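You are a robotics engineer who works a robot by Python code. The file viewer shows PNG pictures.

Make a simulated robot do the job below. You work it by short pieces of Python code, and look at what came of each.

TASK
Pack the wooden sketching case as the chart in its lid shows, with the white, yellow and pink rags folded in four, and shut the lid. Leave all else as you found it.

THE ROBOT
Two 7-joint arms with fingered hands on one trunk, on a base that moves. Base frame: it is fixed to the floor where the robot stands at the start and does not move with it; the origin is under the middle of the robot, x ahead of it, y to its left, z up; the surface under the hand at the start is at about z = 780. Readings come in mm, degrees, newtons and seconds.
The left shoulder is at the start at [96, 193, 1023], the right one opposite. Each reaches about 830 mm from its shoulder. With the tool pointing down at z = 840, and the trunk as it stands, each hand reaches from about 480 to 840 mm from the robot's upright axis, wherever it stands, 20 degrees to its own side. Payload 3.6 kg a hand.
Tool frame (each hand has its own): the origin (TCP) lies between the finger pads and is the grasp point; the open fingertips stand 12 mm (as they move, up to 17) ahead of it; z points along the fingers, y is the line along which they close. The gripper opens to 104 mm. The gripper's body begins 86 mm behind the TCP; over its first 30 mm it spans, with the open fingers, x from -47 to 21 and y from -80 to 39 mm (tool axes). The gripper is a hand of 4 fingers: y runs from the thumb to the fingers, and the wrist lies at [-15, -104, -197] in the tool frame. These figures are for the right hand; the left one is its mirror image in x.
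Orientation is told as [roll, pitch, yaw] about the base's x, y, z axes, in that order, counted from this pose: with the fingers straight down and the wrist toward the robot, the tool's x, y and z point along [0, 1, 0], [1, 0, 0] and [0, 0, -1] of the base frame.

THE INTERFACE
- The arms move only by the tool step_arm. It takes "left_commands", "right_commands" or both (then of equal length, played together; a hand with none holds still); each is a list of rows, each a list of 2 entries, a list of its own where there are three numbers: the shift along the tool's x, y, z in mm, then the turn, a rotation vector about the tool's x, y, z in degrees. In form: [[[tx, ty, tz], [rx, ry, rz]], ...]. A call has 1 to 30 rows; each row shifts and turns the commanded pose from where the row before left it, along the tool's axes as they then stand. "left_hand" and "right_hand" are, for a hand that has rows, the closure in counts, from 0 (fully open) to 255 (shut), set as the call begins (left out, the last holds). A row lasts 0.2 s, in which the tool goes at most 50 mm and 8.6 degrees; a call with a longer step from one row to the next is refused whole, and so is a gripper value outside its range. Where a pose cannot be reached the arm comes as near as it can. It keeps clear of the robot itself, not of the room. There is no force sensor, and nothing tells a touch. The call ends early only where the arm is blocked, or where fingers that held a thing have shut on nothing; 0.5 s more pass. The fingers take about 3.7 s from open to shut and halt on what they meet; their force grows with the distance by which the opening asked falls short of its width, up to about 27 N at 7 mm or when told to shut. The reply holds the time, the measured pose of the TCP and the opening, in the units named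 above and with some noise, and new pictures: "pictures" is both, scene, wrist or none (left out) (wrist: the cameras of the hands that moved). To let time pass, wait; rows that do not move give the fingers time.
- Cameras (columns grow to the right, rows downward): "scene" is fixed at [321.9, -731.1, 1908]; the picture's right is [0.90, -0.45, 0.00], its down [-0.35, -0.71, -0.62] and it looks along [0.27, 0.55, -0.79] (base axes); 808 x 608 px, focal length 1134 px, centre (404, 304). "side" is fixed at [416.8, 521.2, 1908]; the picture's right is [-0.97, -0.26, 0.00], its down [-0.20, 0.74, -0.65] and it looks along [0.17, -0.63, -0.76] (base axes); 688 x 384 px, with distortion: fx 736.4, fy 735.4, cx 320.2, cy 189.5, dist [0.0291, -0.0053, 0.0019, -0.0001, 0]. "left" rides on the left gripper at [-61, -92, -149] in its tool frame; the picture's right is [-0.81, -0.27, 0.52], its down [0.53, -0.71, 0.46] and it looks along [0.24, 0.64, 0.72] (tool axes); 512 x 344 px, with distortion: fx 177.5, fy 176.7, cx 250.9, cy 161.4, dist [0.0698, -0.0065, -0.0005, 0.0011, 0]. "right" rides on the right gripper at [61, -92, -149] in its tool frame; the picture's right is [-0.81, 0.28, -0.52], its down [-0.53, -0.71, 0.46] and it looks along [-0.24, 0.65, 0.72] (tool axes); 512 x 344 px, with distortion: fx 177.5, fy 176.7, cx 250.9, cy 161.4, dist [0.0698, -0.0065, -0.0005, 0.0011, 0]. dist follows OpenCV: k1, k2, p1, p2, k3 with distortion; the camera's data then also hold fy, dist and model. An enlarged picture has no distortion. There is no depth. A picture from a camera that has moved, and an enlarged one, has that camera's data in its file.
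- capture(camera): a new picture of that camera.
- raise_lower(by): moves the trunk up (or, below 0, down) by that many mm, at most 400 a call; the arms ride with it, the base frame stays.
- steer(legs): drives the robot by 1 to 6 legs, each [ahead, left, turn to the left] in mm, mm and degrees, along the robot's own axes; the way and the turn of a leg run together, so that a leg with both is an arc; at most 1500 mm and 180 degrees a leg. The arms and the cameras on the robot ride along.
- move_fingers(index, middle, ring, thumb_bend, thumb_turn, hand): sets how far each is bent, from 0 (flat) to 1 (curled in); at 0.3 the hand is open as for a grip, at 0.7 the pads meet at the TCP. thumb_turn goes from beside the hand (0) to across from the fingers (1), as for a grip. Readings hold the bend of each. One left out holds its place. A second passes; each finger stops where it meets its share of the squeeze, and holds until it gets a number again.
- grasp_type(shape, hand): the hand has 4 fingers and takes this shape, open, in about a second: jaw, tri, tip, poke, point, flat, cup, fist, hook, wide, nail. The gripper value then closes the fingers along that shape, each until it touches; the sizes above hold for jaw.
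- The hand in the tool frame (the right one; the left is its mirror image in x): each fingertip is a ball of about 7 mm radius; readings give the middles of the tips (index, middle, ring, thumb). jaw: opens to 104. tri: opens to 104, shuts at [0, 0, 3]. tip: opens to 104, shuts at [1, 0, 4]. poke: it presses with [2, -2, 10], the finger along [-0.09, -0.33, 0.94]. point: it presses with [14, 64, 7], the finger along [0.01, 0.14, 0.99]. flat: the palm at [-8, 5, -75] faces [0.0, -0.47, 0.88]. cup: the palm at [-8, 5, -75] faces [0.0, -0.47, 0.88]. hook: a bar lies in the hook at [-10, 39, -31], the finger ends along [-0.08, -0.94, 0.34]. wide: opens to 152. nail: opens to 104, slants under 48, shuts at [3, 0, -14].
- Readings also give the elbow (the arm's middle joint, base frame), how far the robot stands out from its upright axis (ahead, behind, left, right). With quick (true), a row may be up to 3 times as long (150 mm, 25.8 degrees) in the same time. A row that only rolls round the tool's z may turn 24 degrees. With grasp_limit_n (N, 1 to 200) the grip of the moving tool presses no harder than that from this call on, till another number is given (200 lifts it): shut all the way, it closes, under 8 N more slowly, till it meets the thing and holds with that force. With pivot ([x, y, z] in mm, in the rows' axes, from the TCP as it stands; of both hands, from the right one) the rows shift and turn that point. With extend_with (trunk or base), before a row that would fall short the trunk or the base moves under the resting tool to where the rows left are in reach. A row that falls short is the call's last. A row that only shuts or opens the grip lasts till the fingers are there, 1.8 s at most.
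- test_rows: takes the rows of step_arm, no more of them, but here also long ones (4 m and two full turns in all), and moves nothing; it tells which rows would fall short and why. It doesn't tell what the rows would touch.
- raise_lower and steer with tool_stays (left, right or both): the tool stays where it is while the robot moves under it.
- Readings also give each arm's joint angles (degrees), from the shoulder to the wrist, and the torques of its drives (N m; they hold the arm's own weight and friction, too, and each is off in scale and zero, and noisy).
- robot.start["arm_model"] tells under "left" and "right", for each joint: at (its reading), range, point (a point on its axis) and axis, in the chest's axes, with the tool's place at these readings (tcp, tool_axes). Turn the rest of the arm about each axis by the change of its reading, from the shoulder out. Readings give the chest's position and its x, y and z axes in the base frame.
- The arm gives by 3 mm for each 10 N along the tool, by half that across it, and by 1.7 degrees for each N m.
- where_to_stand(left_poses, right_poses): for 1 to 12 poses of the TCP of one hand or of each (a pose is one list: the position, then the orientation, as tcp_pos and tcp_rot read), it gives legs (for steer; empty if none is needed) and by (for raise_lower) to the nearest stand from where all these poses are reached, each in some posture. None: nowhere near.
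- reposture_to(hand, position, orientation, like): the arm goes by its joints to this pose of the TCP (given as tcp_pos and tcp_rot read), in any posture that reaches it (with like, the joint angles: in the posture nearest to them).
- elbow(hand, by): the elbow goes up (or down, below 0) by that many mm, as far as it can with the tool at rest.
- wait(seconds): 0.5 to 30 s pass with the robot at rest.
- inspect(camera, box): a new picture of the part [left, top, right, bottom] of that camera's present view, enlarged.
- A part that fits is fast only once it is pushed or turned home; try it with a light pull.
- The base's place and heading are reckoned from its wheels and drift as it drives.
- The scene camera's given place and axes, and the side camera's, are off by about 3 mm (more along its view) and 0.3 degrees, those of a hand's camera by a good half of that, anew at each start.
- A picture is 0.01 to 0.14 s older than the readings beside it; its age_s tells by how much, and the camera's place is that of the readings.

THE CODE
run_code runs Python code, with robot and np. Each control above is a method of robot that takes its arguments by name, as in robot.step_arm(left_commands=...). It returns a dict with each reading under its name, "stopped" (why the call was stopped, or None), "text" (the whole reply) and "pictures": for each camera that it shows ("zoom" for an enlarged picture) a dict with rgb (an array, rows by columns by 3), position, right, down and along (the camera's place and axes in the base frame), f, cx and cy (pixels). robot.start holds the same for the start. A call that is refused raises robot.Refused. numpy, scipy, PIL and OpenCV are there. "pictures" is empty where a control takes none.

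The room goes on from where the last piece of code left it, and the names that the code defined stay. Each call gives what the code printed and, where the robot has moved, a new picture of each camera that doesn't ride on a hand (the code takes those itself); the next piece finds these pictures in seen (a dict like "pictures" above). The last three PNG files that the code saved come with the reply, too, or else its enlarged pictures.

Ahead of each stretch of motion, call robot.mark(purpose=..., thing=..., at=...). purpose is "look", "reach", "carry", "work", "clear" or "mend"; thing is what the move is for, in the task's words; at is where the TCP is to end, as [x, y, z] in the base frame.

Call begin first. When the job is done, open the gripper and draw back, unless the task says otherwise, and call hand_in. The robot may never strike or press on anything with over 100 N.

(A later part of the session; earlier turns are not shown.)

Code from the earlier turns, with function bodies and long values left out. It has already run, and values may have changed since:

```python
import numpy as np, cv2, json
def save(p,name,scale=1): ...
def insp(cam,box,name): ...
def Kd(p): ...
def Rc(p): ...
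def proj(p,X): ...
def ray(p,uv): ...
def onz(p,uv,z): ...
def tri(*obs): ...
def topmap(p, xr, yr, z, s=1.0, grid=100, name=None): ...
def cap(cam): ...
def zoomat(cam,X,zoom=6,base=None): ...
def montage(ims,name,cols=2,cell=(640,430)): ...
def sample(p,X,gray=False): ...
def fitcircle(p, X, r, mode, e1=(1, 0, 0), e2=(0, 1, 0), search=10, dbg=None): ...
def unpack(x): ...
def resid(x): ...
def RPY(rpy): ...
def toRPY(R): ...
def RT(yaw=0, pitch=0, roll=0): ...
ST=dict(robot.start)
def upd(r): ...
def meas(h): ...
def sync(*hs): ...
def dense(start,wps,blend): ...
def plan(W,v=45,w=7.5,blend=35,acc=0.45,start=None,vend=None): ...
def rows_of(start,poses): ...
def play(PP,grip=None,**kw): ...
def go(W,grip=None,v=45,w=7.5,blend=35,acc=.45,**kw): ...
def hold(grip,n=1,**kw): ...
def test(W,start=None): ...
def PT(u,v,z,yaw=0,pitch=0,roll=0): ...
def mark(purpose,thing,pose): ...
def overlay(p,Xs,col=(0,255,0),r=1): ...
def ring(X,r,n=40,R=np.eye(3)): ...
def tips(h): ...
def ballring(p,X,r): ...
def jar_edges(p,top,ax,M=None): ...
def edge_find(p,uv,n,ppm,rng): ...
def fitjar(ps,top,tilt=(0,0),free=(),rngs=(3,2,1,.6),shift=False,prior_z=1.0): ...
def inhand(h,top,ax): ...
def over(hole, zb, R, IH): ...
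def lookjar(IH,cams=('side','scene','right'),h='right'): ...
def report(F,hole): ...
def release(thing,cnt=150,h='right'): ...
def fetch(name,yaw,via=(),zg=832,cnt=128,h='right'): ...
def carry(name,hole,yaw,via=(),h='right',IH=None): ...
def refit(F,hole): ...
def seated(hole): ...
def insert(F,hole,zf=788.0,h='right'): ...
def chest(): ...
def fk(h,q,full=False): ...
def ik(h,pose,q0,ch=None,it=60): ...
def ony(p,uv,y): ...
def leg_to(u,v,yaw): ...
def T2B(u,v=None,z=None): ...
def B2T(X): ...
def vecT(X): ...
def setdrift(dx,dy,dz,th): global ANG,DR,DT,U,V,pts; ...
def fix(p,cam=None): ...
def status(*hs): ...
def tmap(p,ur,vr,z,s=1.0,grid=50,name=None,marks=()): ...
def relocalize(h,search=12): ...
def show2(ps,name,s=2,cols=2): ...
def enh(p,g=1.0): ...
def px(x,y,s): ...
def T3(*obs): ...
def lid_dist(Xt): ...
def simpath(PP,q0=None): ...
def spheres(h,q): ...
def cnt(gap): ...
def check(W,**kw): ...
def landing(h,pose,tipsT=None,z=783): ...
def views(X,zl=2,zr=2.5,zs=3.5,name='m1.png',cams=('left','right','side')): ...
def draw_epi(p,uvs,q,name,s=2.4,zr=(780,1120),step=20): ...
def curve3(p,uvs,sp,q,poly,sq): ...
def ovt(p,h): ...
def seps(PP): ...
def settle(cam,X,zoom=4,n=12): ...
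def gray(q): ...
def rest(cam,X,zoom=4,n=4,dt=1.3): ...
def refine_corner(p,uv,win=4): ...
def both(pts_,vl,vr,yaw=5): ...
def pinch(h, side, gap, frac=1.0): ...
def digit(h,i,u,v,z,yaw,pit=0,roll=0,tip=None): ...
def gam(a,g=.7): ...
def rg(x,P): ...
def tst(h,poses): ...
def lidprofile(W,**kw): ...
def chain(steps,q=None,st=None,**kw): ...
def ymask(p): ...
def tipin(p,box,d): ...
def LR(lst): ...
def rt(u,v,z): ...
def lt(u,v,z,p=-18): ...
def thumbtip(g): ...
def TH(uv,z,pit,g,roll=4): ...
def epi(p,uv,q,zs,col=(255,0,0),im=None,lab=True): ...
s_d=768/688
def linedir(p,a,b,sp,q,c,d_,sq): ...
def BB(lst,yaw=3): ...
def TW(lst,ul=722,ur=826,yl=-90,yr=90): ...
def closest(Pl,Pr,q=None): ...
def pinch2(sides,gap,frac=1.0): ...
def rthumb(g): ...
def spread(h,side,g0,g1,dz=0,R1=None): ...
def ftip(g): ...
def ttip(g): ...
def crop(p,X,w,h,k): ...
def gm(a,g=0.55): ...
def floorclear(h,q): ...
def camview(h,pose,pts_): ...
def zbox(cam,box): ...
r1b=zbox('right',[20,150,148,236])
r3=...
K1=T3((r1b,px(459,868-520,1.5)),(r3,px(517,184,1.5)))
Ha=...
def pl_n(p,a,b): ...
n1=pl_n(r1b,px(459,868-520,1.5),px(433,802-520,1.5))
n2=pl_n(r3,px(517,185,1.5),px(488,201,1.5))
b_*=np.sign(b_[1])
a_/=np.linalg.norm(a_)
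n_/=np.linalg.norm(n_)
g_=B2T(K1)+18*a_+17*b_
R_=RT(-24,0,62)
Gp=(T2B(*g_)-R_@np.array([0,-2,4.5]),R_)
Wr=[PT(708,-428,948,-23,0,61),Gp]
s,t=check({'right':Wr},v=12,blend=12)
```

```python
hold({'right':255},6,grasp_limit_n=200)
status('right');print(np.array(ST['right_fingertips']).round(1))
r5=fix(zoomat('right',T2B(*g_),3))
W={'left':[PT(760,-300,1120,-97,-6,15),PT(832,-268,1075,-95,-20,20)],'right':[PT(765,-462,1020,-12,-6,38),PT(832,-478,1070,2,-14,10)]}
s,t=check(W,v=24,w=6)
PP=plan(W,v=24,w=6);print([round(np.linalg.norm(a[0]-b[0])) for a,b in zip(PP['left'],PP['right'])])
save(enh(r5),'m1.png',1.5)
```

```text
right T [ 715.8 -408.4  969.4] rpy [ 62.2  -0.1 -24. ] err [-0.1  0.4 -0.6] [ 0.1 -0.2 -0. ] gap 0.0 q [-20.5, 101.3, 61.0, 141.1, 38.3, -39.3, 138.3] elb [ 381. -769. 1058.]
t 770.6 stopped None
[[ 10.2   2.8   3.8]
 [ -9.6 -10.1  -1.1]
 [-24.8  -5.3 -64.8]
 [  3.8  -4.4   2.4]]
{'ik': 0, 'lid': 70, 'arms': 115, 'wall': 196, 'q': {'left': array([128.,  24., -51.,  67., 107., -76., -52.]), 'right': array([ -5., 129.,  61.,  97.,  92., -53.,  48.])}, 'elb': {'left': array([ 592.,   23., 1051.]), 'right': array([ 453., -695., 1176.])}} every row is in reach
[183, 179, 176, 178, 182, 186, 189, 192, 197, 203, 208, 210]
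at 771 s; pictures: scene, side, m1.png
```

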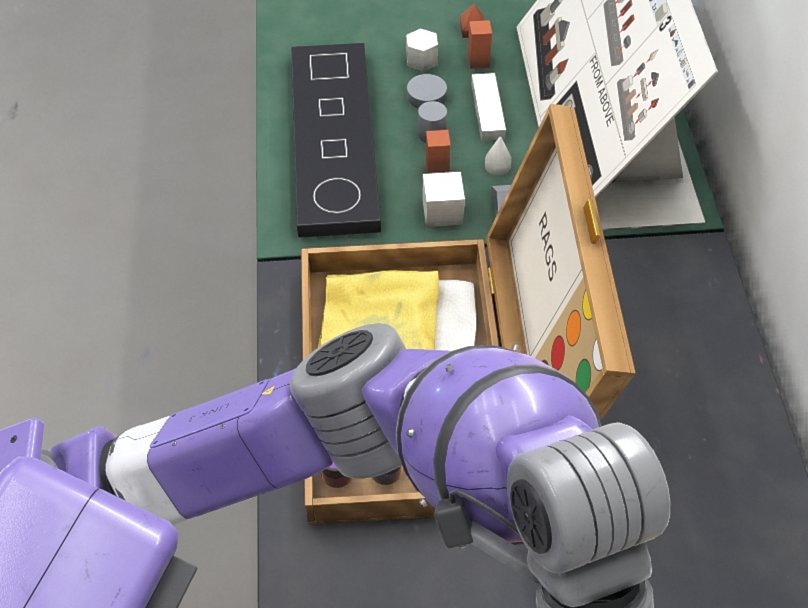

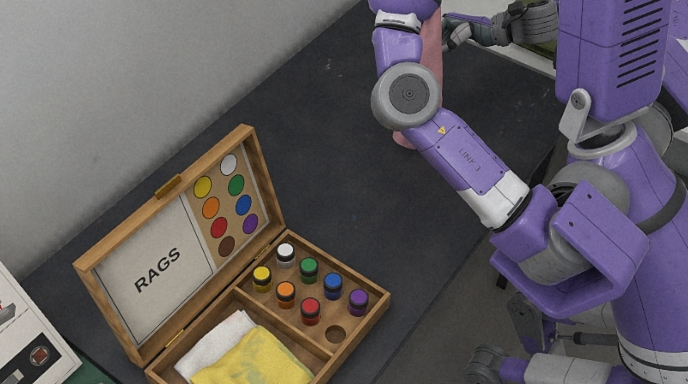

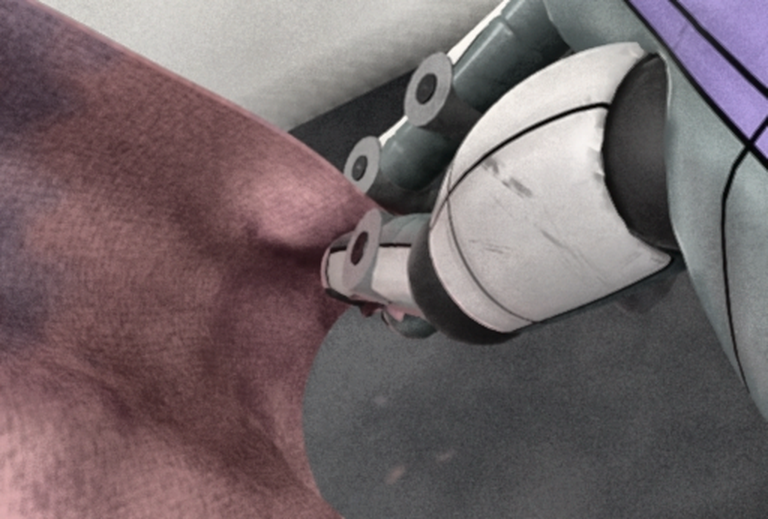

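```python
mark('work','pink rag',W['right'][-1])
go(W,v=24,w=6)
status();print(np.array(ST['right_fingertips']).round(1))
Xk=T2B(830,-372,950)
pl_=fix(cap('left'));pr_=fix(cap('right'));x3=fix(zoomat('side',Xk,2.5));x4=fix(zoomat('right',T2B(830,-372,1050),1.8))
montage([enh(pl_),enh(pr_),x3,enh(x4)],'m1.png',cell=(768,520))
```

```text
left T [ 830.2 -269.3 1074.9] rpy [ 20.3 -20.1 -95.2] err [-1.8 -1.3 -0.1] [-0.2 -0.2 -0.1] gap 0.0 q [128.2, 24.0, -50.6, 68.3, 107.1, -75.6, -52.0] elb [ 591.   24. 1050.]
right T [ 832.1 -476.7 1069.7] rpy [  9.8 -14.4   2.1] err [ 0.1  1.3 -0.3] [-0.3 -0.3  0. ] gap 0.0 q [-7.6, 127.8, 65.5, 97.1, 89.5, -55.0, 48.6] elb [ 457. -698. 1167.]
t 773.9 stopped None
[[ 10.5   4.8   5.1]
 [-11.  -12.6  -3. ]
 [-25.4  -3.6 -65.6]
 [  3.9  -2.    1.8]]
at 777 s; pictures: scene, side, m1.png
```

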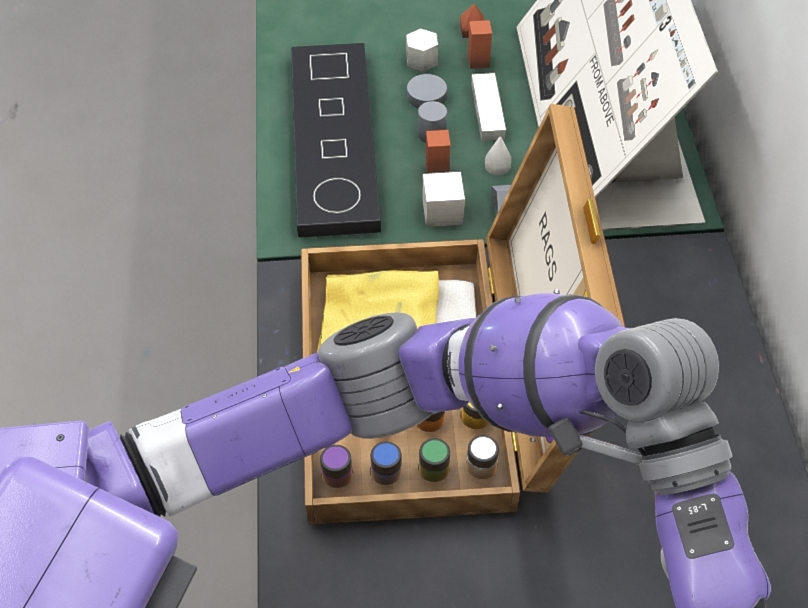

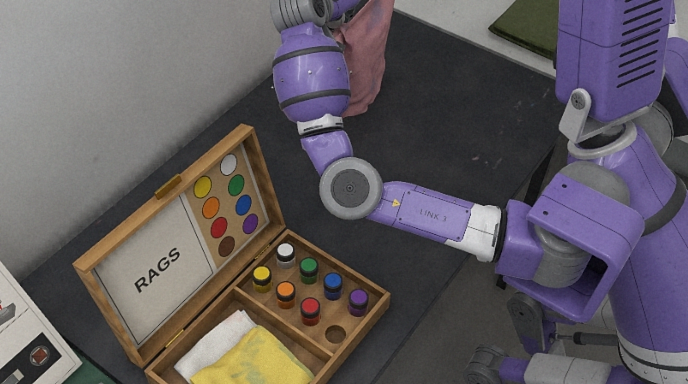

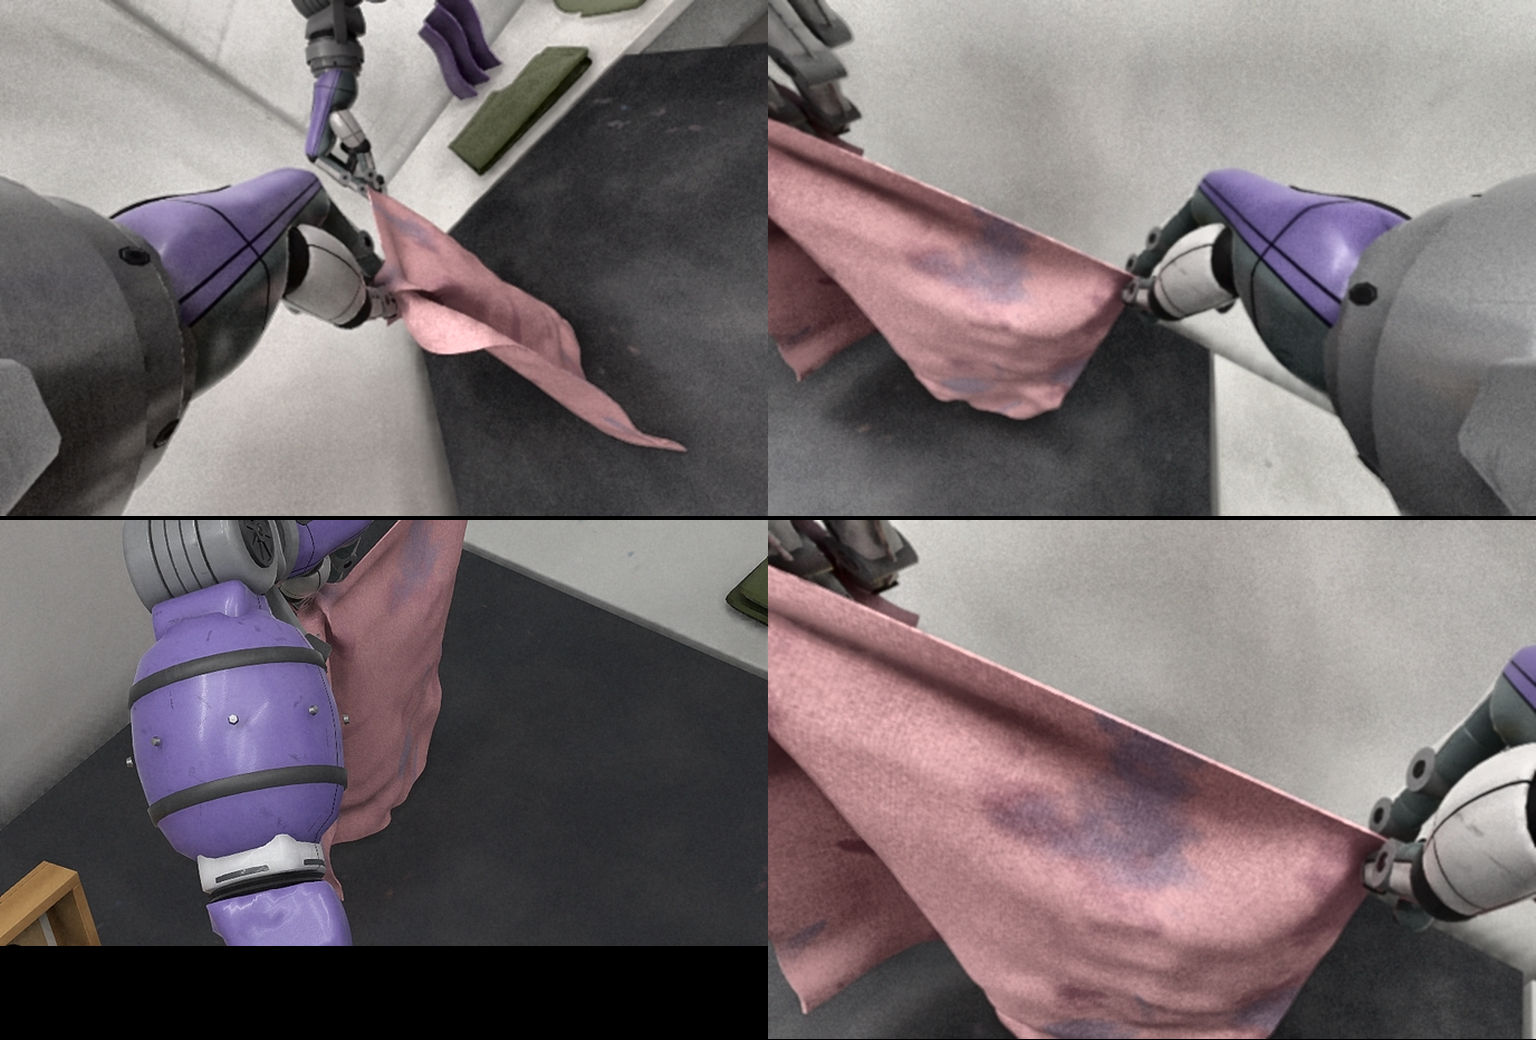

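```python
a1=fix(zoomat('left',T2B(830,-340,830),2.2));a2=fix(zoomat('right',T2B(830,-340,830),1.8));a3=fix(zoomat('side',T2B(830,-340,830),4.5));a4=fix(zoomat('left',meas('left')[0],3))
montage([enh(a1),enh(a2),enh(a3),enh(a4)],'m1.png',cell=(768,520))
```

```text
at 778 s; pictures: m1.png
```

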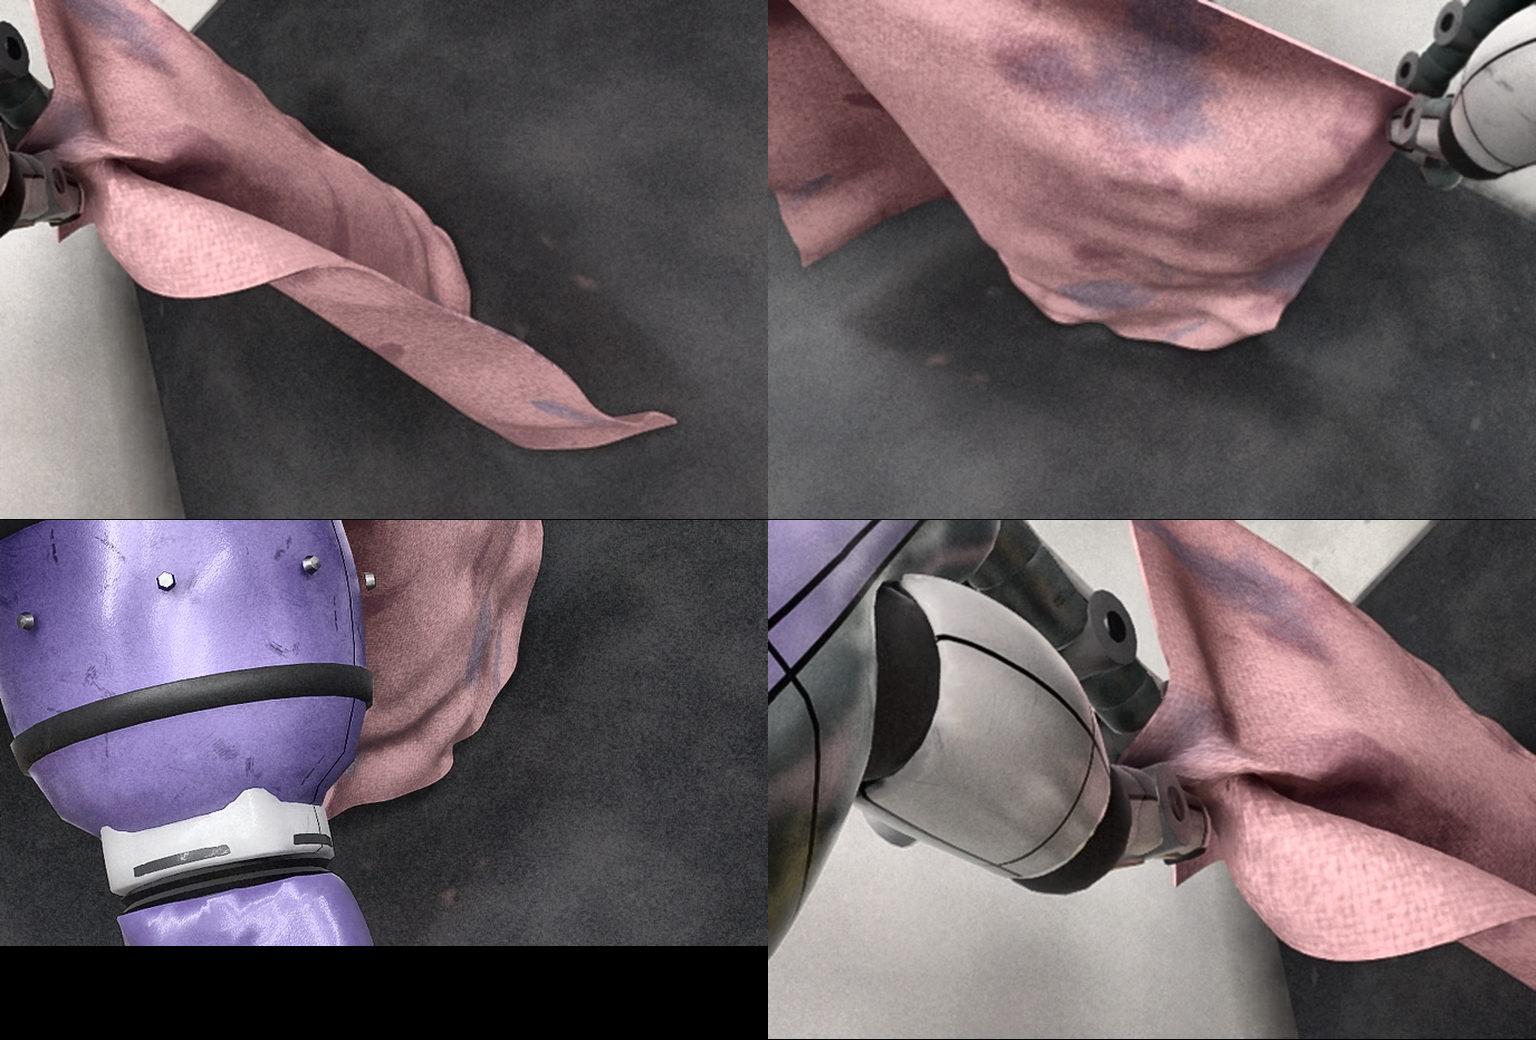

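```python
W={'left':[PT(790,-268,1020,-70,-10,-5),PT(735,-345,955,-28,0,-55)],'right':[PT(790,-450,1105,0,-12,5),PT(722,-420,1138,-5,-10,0)]}
s,t=check(W,v=24,w=7)
PP=plan(W,v=24,w=7);print([round(np.linalg.norm(a[0]-b[0])) for a,b in zip(PP['left'],PP['right'])])
q_=np.array(ST['left_joint angles'],float)
for ps in PP['left']:
    q_,e=ik('left',ps,q_,it=25);print(floorclear('left',q_)[0],end='; ')
```

```text
{'ik': 0, 'lid': 59, 'arms': 141, 'wall': 199, 'q': {'left': array([111.,  35., -63., 100.,  98., -49.,  48.]), 'right': array([  9., 138.,  68., 106.,  96., -79.,  65.])}, 'elb': {'left': array([561.,  77., 965.]), 'right': array([ 427., -655., 1241.])}} every row is in reach
[209, 205, 201, 199, 197, 195, 192, 190, 187, 186, 186, 187, 190, 194, 197, 198]
(153, 4); (152, 4); (151, 4); (151, 4); (148, 4); (144, 4); (137, 4); (129, 4); (120, 4); (110, 4); (101, 4); (91, 4); (82, 4); (74, 4); (69, 4); (67, 4);
at 778 s; pictures: scene, side
```

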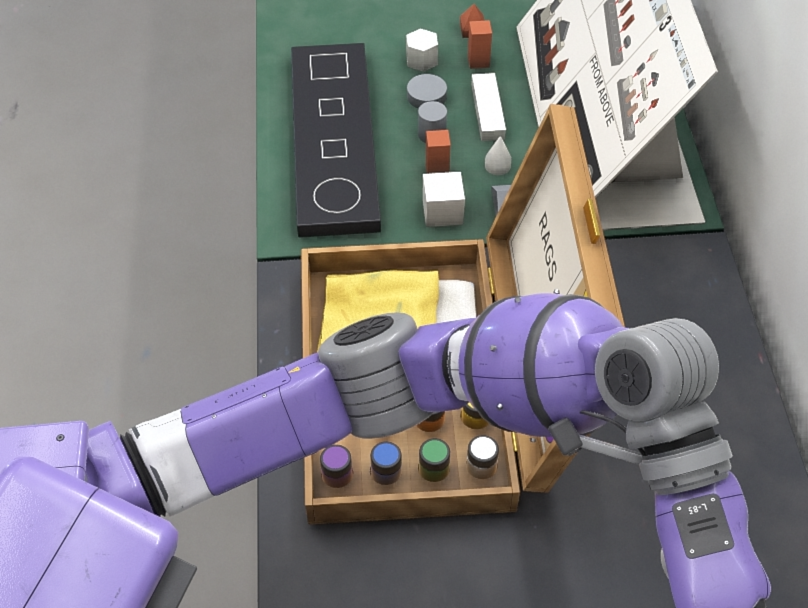

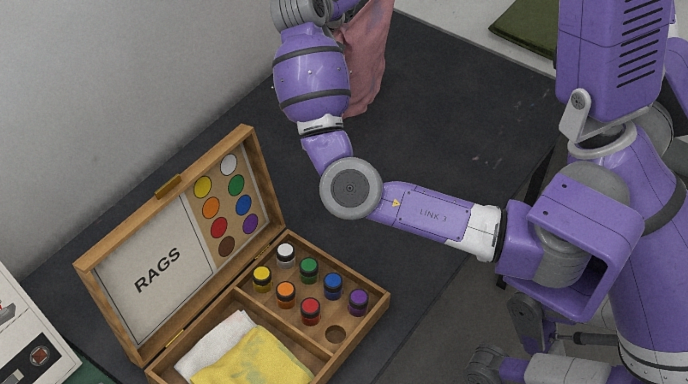

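```python
W={'left':[PT(790,-270,1045,-70,-10,-5),PT(735,-355,997,-28,0,-55)],'right':[PT(790,-452,1125,0,-12,5),PT(722,-430,1180,-5,-10,0)]}
s,t=check(W,v=24,w=7)
if 'every row' in t and s['ik']<1:
    mark('mend','pink rag',W['left'][-1])
    go(W,v=24,w=7)
    hold({'left':cnt(32)},3)
    Pg=PT(742,-325,975,-26,0,-58)
    go({'left':[PT(744,-325,1003,-28,0,-55),Pg]},v=14)
    status()
    rest('left',T2B(725,-410,950),2,n=5,dt=1.4)
    Xk=T2B(725,-410,950)
    pl_=fix(cap('left'));a1=fix(zoomat('left',Xk,2));a2=fix(zoomat('right',Xk,2));a3=fix(zoomat('side',Xk,4))
    montage([enh(a1),enh(a2),enh(a3),pl_],'m1.png',cell=(768,520))
```

```text
{'ik': 0, 'lid': 70, 'arms': 140, 'wall': 199, 'q': {'left': array([117.,  33., -63.,  98., 100., -52.,  51.]), 'right': array([ 11., 140.,  70.,  98., 100., -83.,  58.])}, 'elb': {'left': array([572.,  66., 990.]), 'right': array([ 422., -648., 1250.])}} every row is in reach
left T [ 740.6 -325.8  974.6] rpy [-57.9  -0.2 -26.1] err [-1.4 -0.8 -0.4] [-0.1 -0.2 -0.1] gap 33.1 q [111.4, 38.1, -61.1, 100.4, 101.7, -48.7, 47.9] elb [553.  90. 968.]
right T [ 721.5 -429.7 1179.2] rpy [ -0.2 -10.2  -5.1] err [-0.5  0.3 -0.8] [-0.3 -0.1 -0.2] gap 0.0 q [11.1, 140.0, 69.3, 98.2, 99.6, -82.4, 58.5] elb [ 421. -648. 1250.]
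t 785.3 stopped None
change 4090 787.9
change 4767 789.9
change 7127 791.3
change 27341 792.7
change 91770 794.1
at 794 s; pictures: scene, side, m1.png
```

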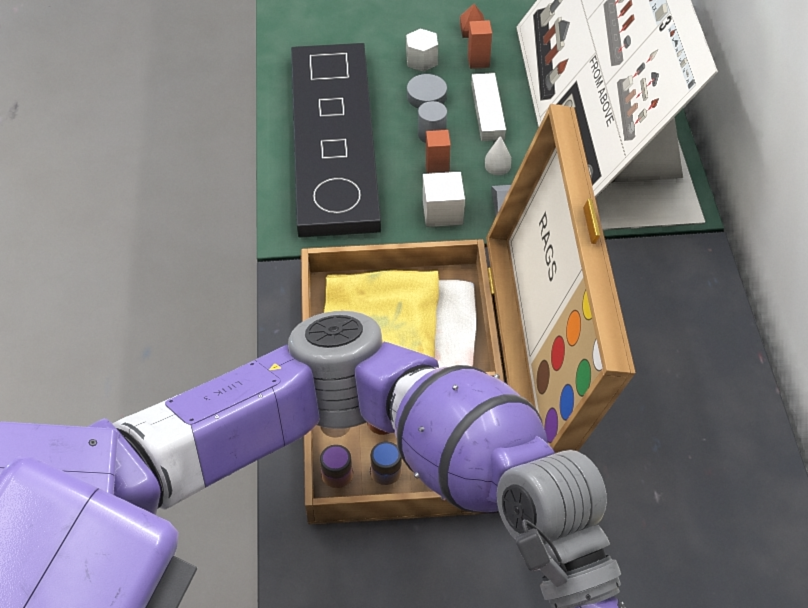

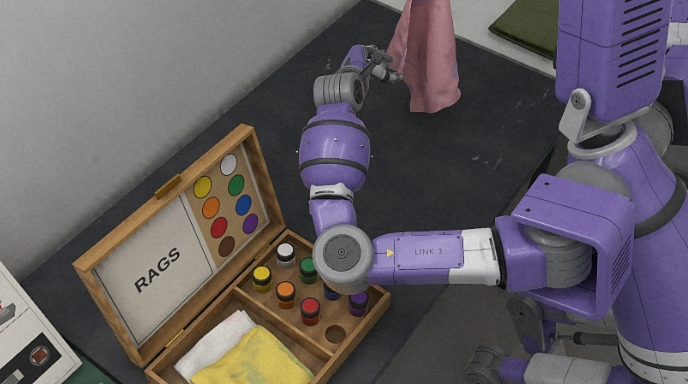

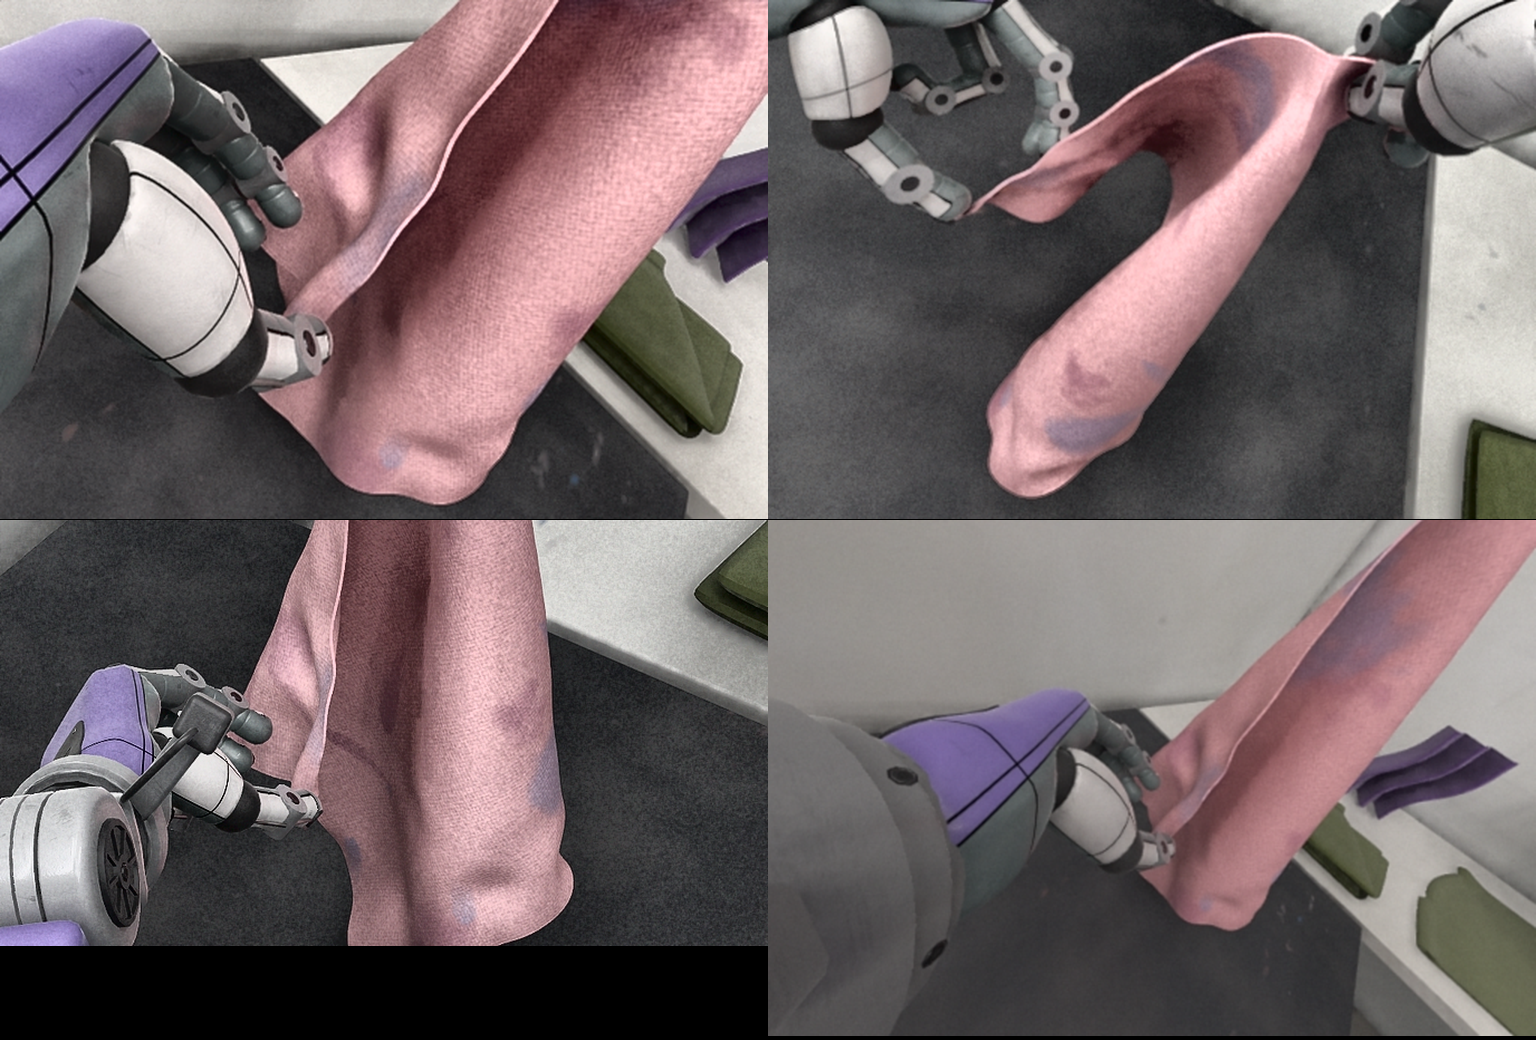

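```python
Xk=T2B(728,-345,955)
a1=fix(zoomat('left',Xk,4));a2=fix(zoomat('right',Xk,5));a3=fix(zoomat('side',Xk,6))
print(B2T(tips('left')).round(1))
montage([enh(a1),enh(a2),enh(a3)],'m1.png',cell=(768,520))
```

```text
[[ 758.4 -342.7  979.1]
 [ 761.4 -335.5  964.5]
 [ 761.  -269.2  982.1]
 [ 717.5 -317.3  972.7]]
at 794 s; pictures: m1.png
```

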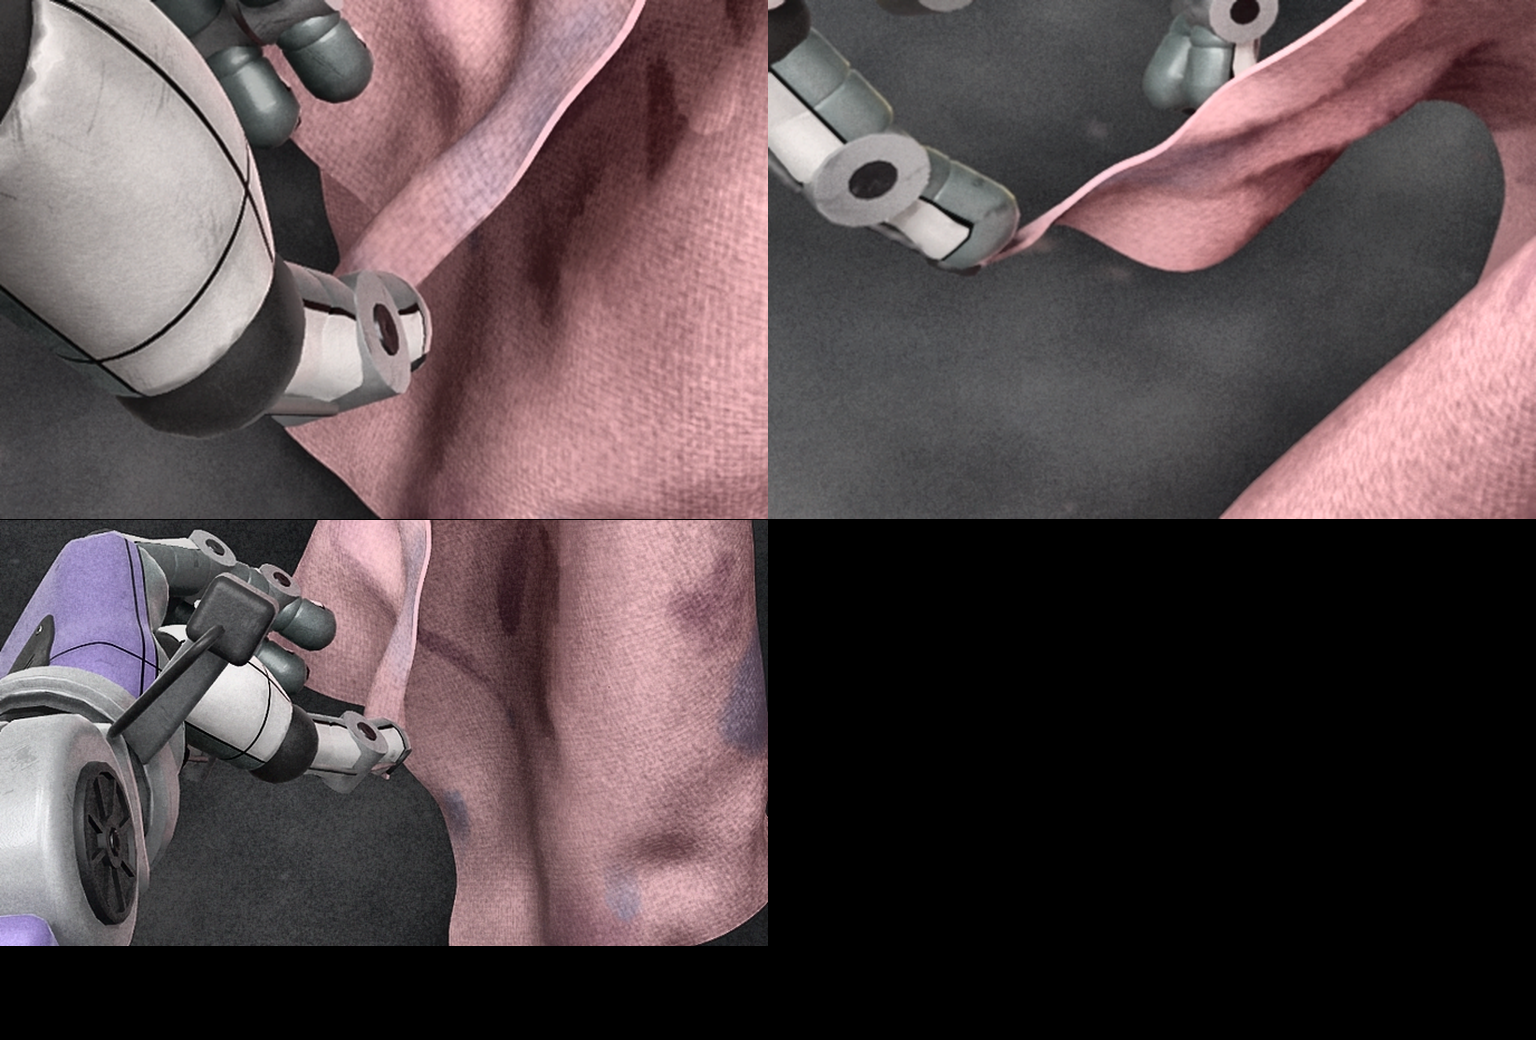

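```python
K2=T3((a2,px(986-768,265,1.5)),(a3,px(388,778-520,s_d)))
RH=[(x_-768,y_) for x_,y_ in[(986,265),(1010,245),(1040,222),(1075,195),(1115,167),(1155,150),(1185,128),(1215,96),(1260,68),(1310,36),(1355,5)]]
print('top hem');Ha=curve3(a1,[(425,280),(455,245),(490,212),(520,170),(545,130),(580,85),(620,40)],1.5,a2,RH,1.5)
RB=[(x_-768,y_) for x_,y_ in[(986,265),(1015,250),(1040,235),(1055,225),(1080,230),(1110,245),(1150,265),(1190,272),(1220,262),(1260,228),(1300,192),(1350,145),(1400,108),(1435,100)]]
print('side hem');Hb=curve3(a3,[(x_,y_-520) for x_,y_ in[(370,745),(364,720),(365,706),(345,703),(320,696),(303,686)]],s_d,a2,RB,1.5)
print('side hem L');Hb2=curve3(a1,[(337,272),(350,248),(367,227),(360,208),(335,182),(310,155),(295,135)],1.5,a2,RB,1.5)
print(B2T(np.array(a2['position'])).round())
```

```text
[ 717.2 -320.9  958.4] [0.0, 0.0]
top hem
(425, 280) [ 718.4 -325.4  978.6] 0.5
(455, 245) [ 718.9 -327.5  986.6] 0.2
(490, 212) [ 718.5 -329.1  995.1] 0.1
(520, 170) [ 719.7 -331.5 1003.1] 0.5
(545, 130) [ 721.2 -333.5 1010.1] 0.7
(580, 85) [ 722.2 -336.5 1018.1] 0.3
(620, 40) [ 722.8 -340.1 1026.1] 0.3
side hem
(370, 225) [ 746.9 -362.   927.1] 0.5
(364, 200) [ 751.5 -364.8  932.6] 0.5
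(365, 186) [ 751.9 -365.3  937.6] 0.7
(345, 183) [ 760.3 -368.   932.6] 0.3
(320, 176) [ 771.1 -371.3  927.6] 0.1
(303, 166) [ 778.7 -373.6  926.1] 0.3
side hem L
(337, 272) [ 737.8 -355.6  929.6] 0.1
(350, 248) [ 739.7 -359.2  933.6] 0.6
(367, 227) [ 740.2 -361.3  939.6] 0.6
(360, 208) [ 744.3 -362.8  940.1] 0.3
(335, 182) [ 753.2 -365.6  936.6] 0.6
(310, 155) [ 763.  -369.   932.6] 0.2
(295, 135) [ 769.6 -371.   931.1] 0.5
[ 611. -357. 1310.]
at 794 s; pictures: none, as the robot has not moved
```

```python
Pg=PT(708,-300,975,32,0,-58);Gp=PT(729,-331,972,32,0,-58)
Wl=[PT(724,-306,977,0,0,-58),Pg]
s,t=check({'left':Wl+[Gp]},v=20)
q_=np.array(ST['left_joint angles'],float)
for ps in plan({'left':Wl+[Gp]},v=20)['left']:
    q_,e=ik('left',ps,q_,it=25);print(floorclear('left',q_)[0],end='; ')
if 'every row' in t and s['ik']<1:
    mark('reach','pink rag',Gp)
    go({'left':Wl},v=20,w=7)
    status('left')
    rest('right',Xk,4,n=3,dt=1.0)
    a1=fix(zoomat('left',Xk,2.5));a2=fix(zoomat('right',Xk,5));a3=fix(zoomat('side',Xk,6))
    print(B2T(tips('left')).round(1))
    montage([enh(a1),enh(a2),enh(a3)],'m1.png',cell=(768,520))
```

```text
{'ik': 0, 'lid': 67, 'arms': 150, 'wall': 254, 'q': {'left': array([117.,  28., -72., 132.,  28., -94., 144.])}, 'elb': {'left': array([585.,  38., 984.])}} every row is in reach
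(72, 4); (77, 4); (85, 4); (89, 4); (88, 4); (86, 4); (85, 4); (85, 4); (86, 4); (87, 4); (86, 4); (86, 4); left T [ 706.6 -300.8  974.9] rpy [-58.3  -0.3  31.9] err [-1.4 -0.8 -0.1] [-0.2 -0.4 -0.1] gap 33.1 q [115.6, 33.2, -69.1, 139.9, 29.2, -96.0, 143.8] elb [571.  66. 980.]
t 797.0 stopped None
change 5801 798.0
change 31399 799.0
change 43266 800.0
[[ 730.3 -294.7  979.2]
 [ 725.9 -288.4  964.5]
 [ 669.5 -253.4  981.8]
 [ 687.1 -315.8  972.7]]
at 800 s; pictures: scene, side, m1.png
```

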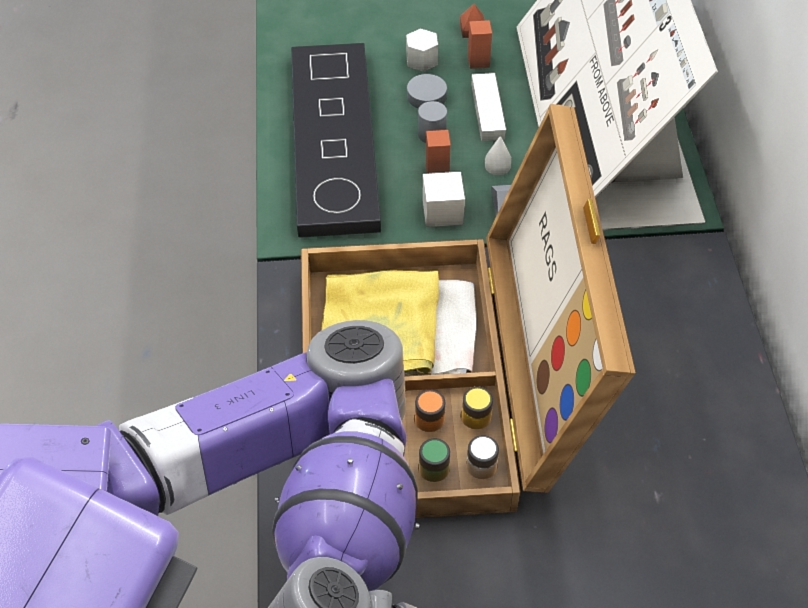

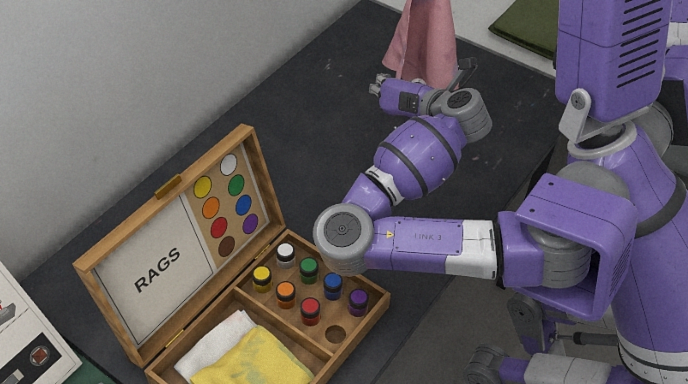

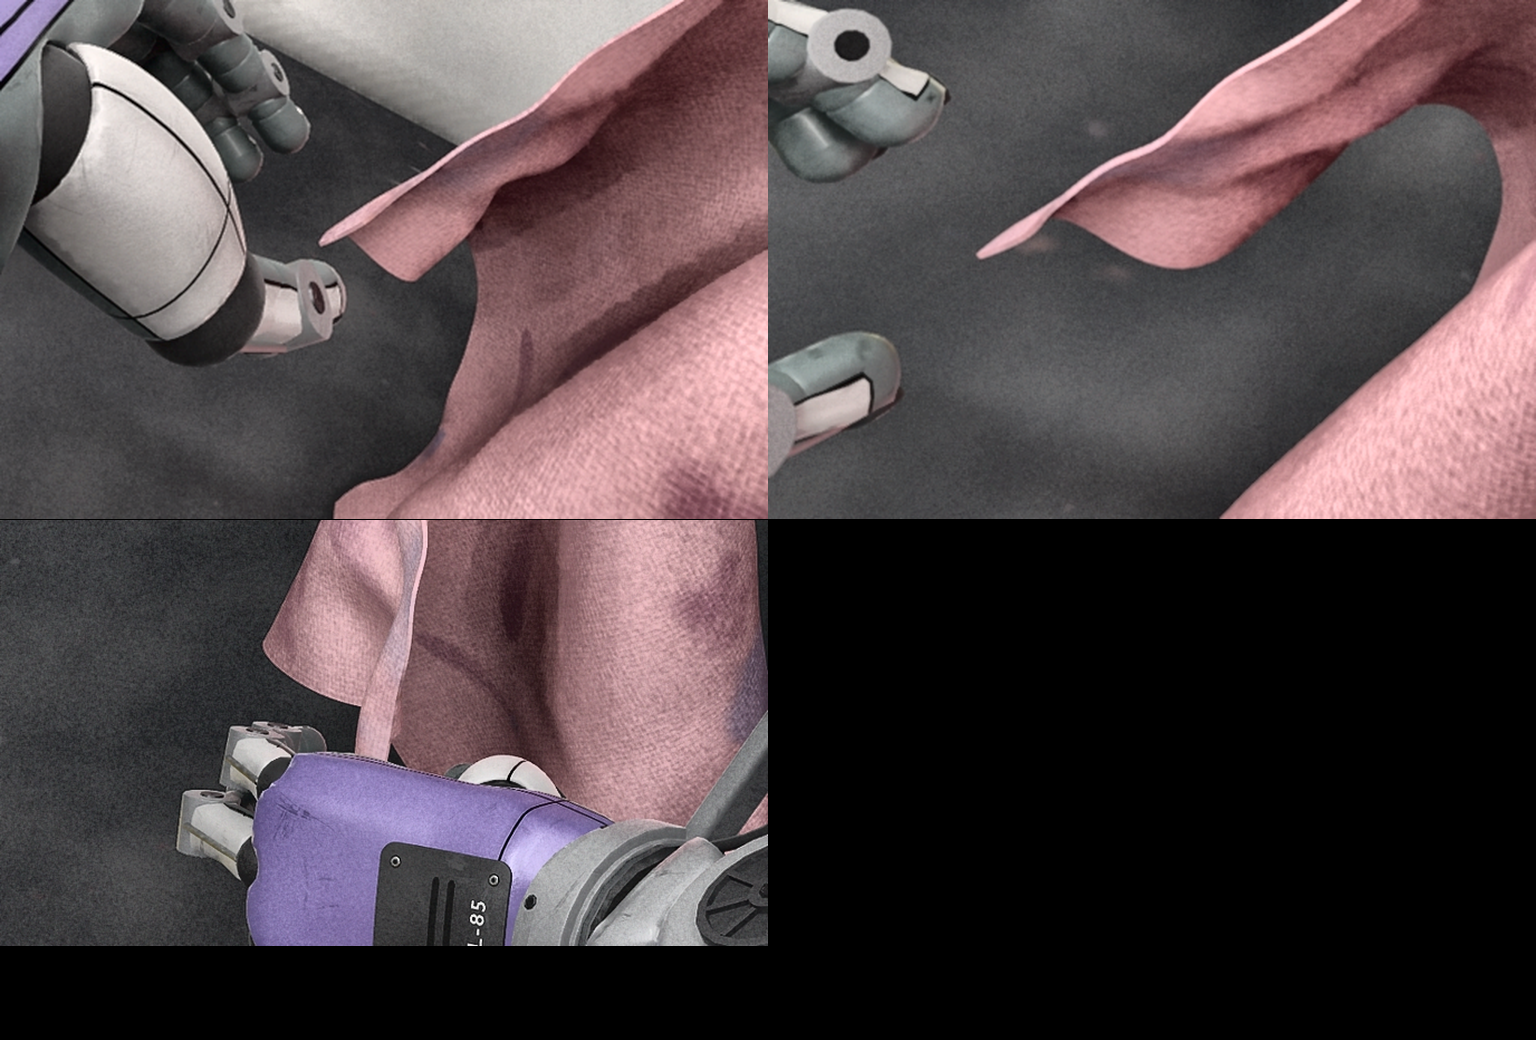

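```python
K2=T3((a1,px(320,244,1.5)),(a2,px(978-768,258,1.5)))
RH=[(x_-768,y_) for x_,y_ in[(978,256),(1010,231),(1050,207),(1085,178),(1120,158),(1160,141),(1190,113),(1225,80),(1280,48),(1340,8)]]
Ha=curve3(a1,[(345,220),(380,195),(420,173),(465,143),(520,115)],1.5,a2,RH,1.5)
RB=[(x_-768,y_) for x_,y_ in[(978,259),(1005,250),(1035,233),(1055,217),(1080,224),(1110,243),(1145,262),(1180,269),(1215,260),(1250,225),(1300,185)]]
Hb=curve3(a1,[(332,241),(347,236),(362,246),(385,264),(411,281),(440,260)],1.5,a2,RB,1.5)
```

```text
[ 718.2 -318.6  957.8] [0.2, 0.2]
(345, 220) [ 732.  -324.7  958.1] 0.1
(380, 195) [ 731.  -327.7  974.6] 0.3
(420, 173) [ 724.  -329.5  994.1] 0.1
(465, 143) [ 737.  -339.1 1001.1] 0.3
(520, 115) [ 725.5 -339.7 1023.6] 0.2
(332, 241) [ 728.2 -324.5  951.1] 0.1
(347, 236) [ 732.2 -328.7  952.1] 0.5
(362, 246) [ 731.3 -334.3  952.1] 0.6
(385, 264) [ 730.3 -343.7  950.6] 0.5
(411, 281) [ 736.2 -357.5  943.1] 0.1
(440, 260) [ 738.3 -360.5  955.6] 0.3
at 800 s; pictures: none, as the robot has not moved
```

```python
R_=RT(30,0,-60);g_=np.array([729,-335,970.]);Gp=(T2B(*g_)-R_@np.array([0,-1,4.5])+T2B(1.4,.8,0)-T2B(0,0,0),R_)
mark('reach','pink rag',Gp)
go({'left':[Gp]},v=12)
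status('left');print(B2T(tips('left')).round(1))
a1=fix(zoomat('left',Xk,3));a2=fix(zoomat('right',Xk,5))
montage([enh(a1),enh(a2)],'m1.png',cell=(768,520))
```

```text
left T [ 727.8 -331.2  971.9] rpy [-59.8  -0.2  29.9] err [-1.5 -0.9 -0.3] [ 0.2 -0.2 -0.1] gap 33.1 q [114.3, 29.1, -70.3, 133.5, 25.7, -91.1, 142.1] elb [579.  45. 971.]
t 801.5 stopped None
[[ 751.7 -325.8  976.5]
 [ 747.7 -319.7  961.7]
 [ 692.2 -282.5  977.3]
 [ 707.9 -345.6  970. ]]
at 802 s; pictures: scene, side, m1.png
```

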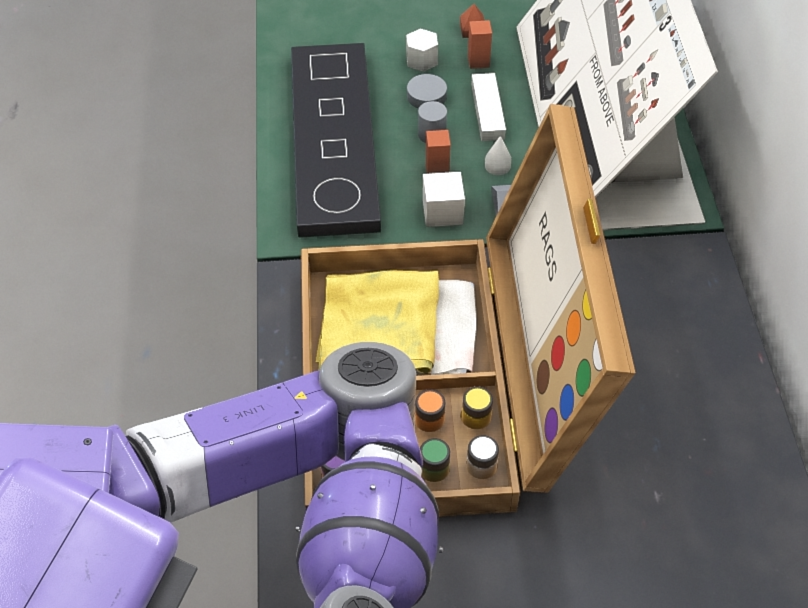

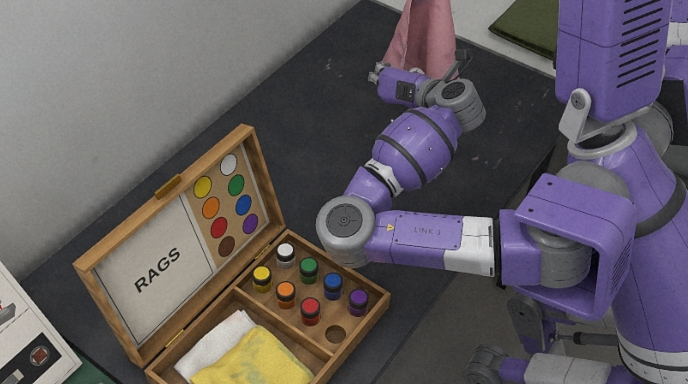

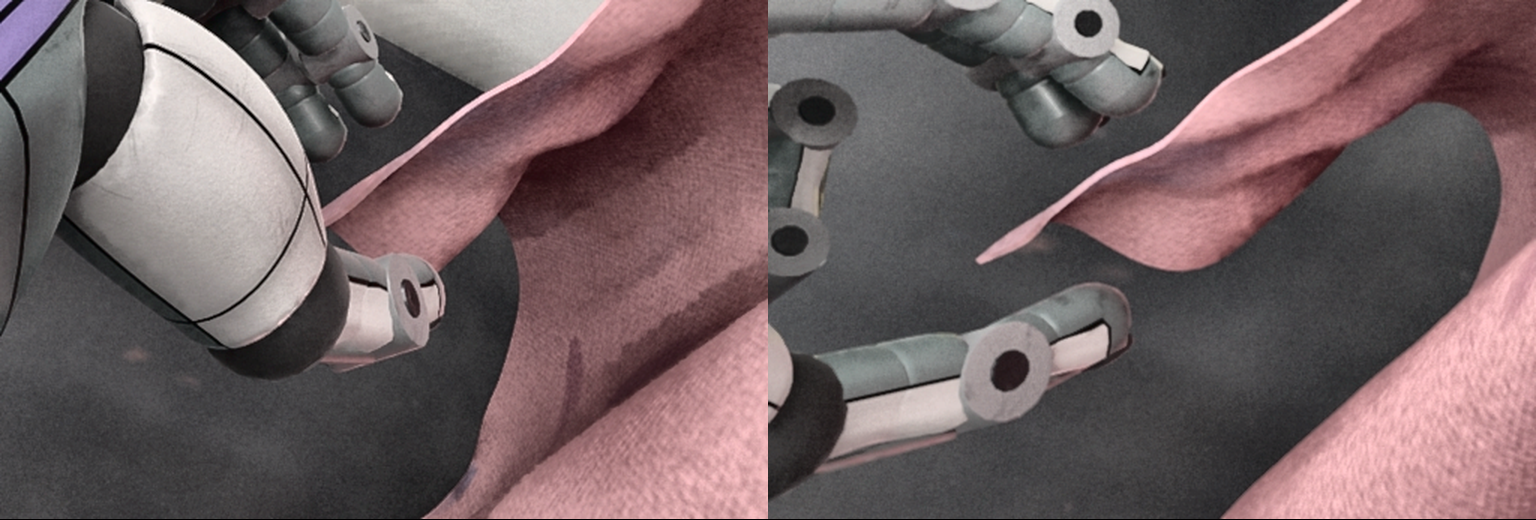

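```python
hold({'left':255},6,grasp_limit_n=200)
print(np.array(ST['left_fingertips']).round(1))
a1=fix(zoomat('left',Xk,3));a2=fix(zoomat('right',Xk,5))
W={'left':[PT(785,-262,1025,12,-7,-30),PT(832,-258,1068,-3,-14,-5)],'right':[PT(785,-465,1122,0,-12,2),PT(832,-490,1068,3,-14,5)]}
s,t=check(W,v=24,w=6)
PP=plan(W,v=24,w=6);print([round(np.linalg.norm(a[0]-b[0])) for a,b in zip(PP['left'],PP['right'])])
if 'every row' in t and s['ik']<1:
    mark('work','pink rag',W['right'][-1])
    go(W,v=24,w=6);status()
Xk=T2B(830,-372,950)
pl_=fix(cap('left'));pr_=fix(cap('right'));x3=fix(zoomat('side',Xk,2.5))
montage([enh(pl_),enh(pr_),x3,enh(a2)],'m1.png',cell=(768,520))
```

```text
[[ -8.7   1.7   3.3]
 [  7.9   2.8   4.4]
 [ 24.3  -4.8 -64.4]
 [  0.2  -8.6   4.2]]
{'ik': 0, 'lid': 138, 'arms': 105, 'wall': 197, 'q': {'left': array([143.,  25., -73.,  92.,  62., -86.,  63.]), 'right': array([ -6., 128.,  64.,  97.,  88., -57.,  46.])}, 'elb': {'left': array([ 578.,   24., 1115.]), 'right': array([ 456., -696., 1171.])}} every row is in reach
[228, 223, 218, 215, 215, 217, 219, 221, 222, 224, 227, 231, 232]
left T [ 829.7 -259.6 1068.3] rpy [ -4.9 -14.2  -3. ] err [-2.3 -1.6  0.3] [ 0.  -0.2 -0. ] gap 0.0 q [142.4, 24.8, -72.9, 92.6, 61.4, -86.1, 63.2] elb [ 579.   24. 1114.]
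right T [ 832.3 -490.1 1067.9] rpy [  4.8 -14.    3.1] err [ 0.3 -0.1 -0.1] [-0.2  0.1  0. ] gap 0.0 q [-6.8, 128.4, 64.2, 96.8, 88.0, -57.0, 46.1] elb [ 456. -696. 1172.]
t 808.1 stopped None
at 809 s; pictures: scene, side, m1.png
```

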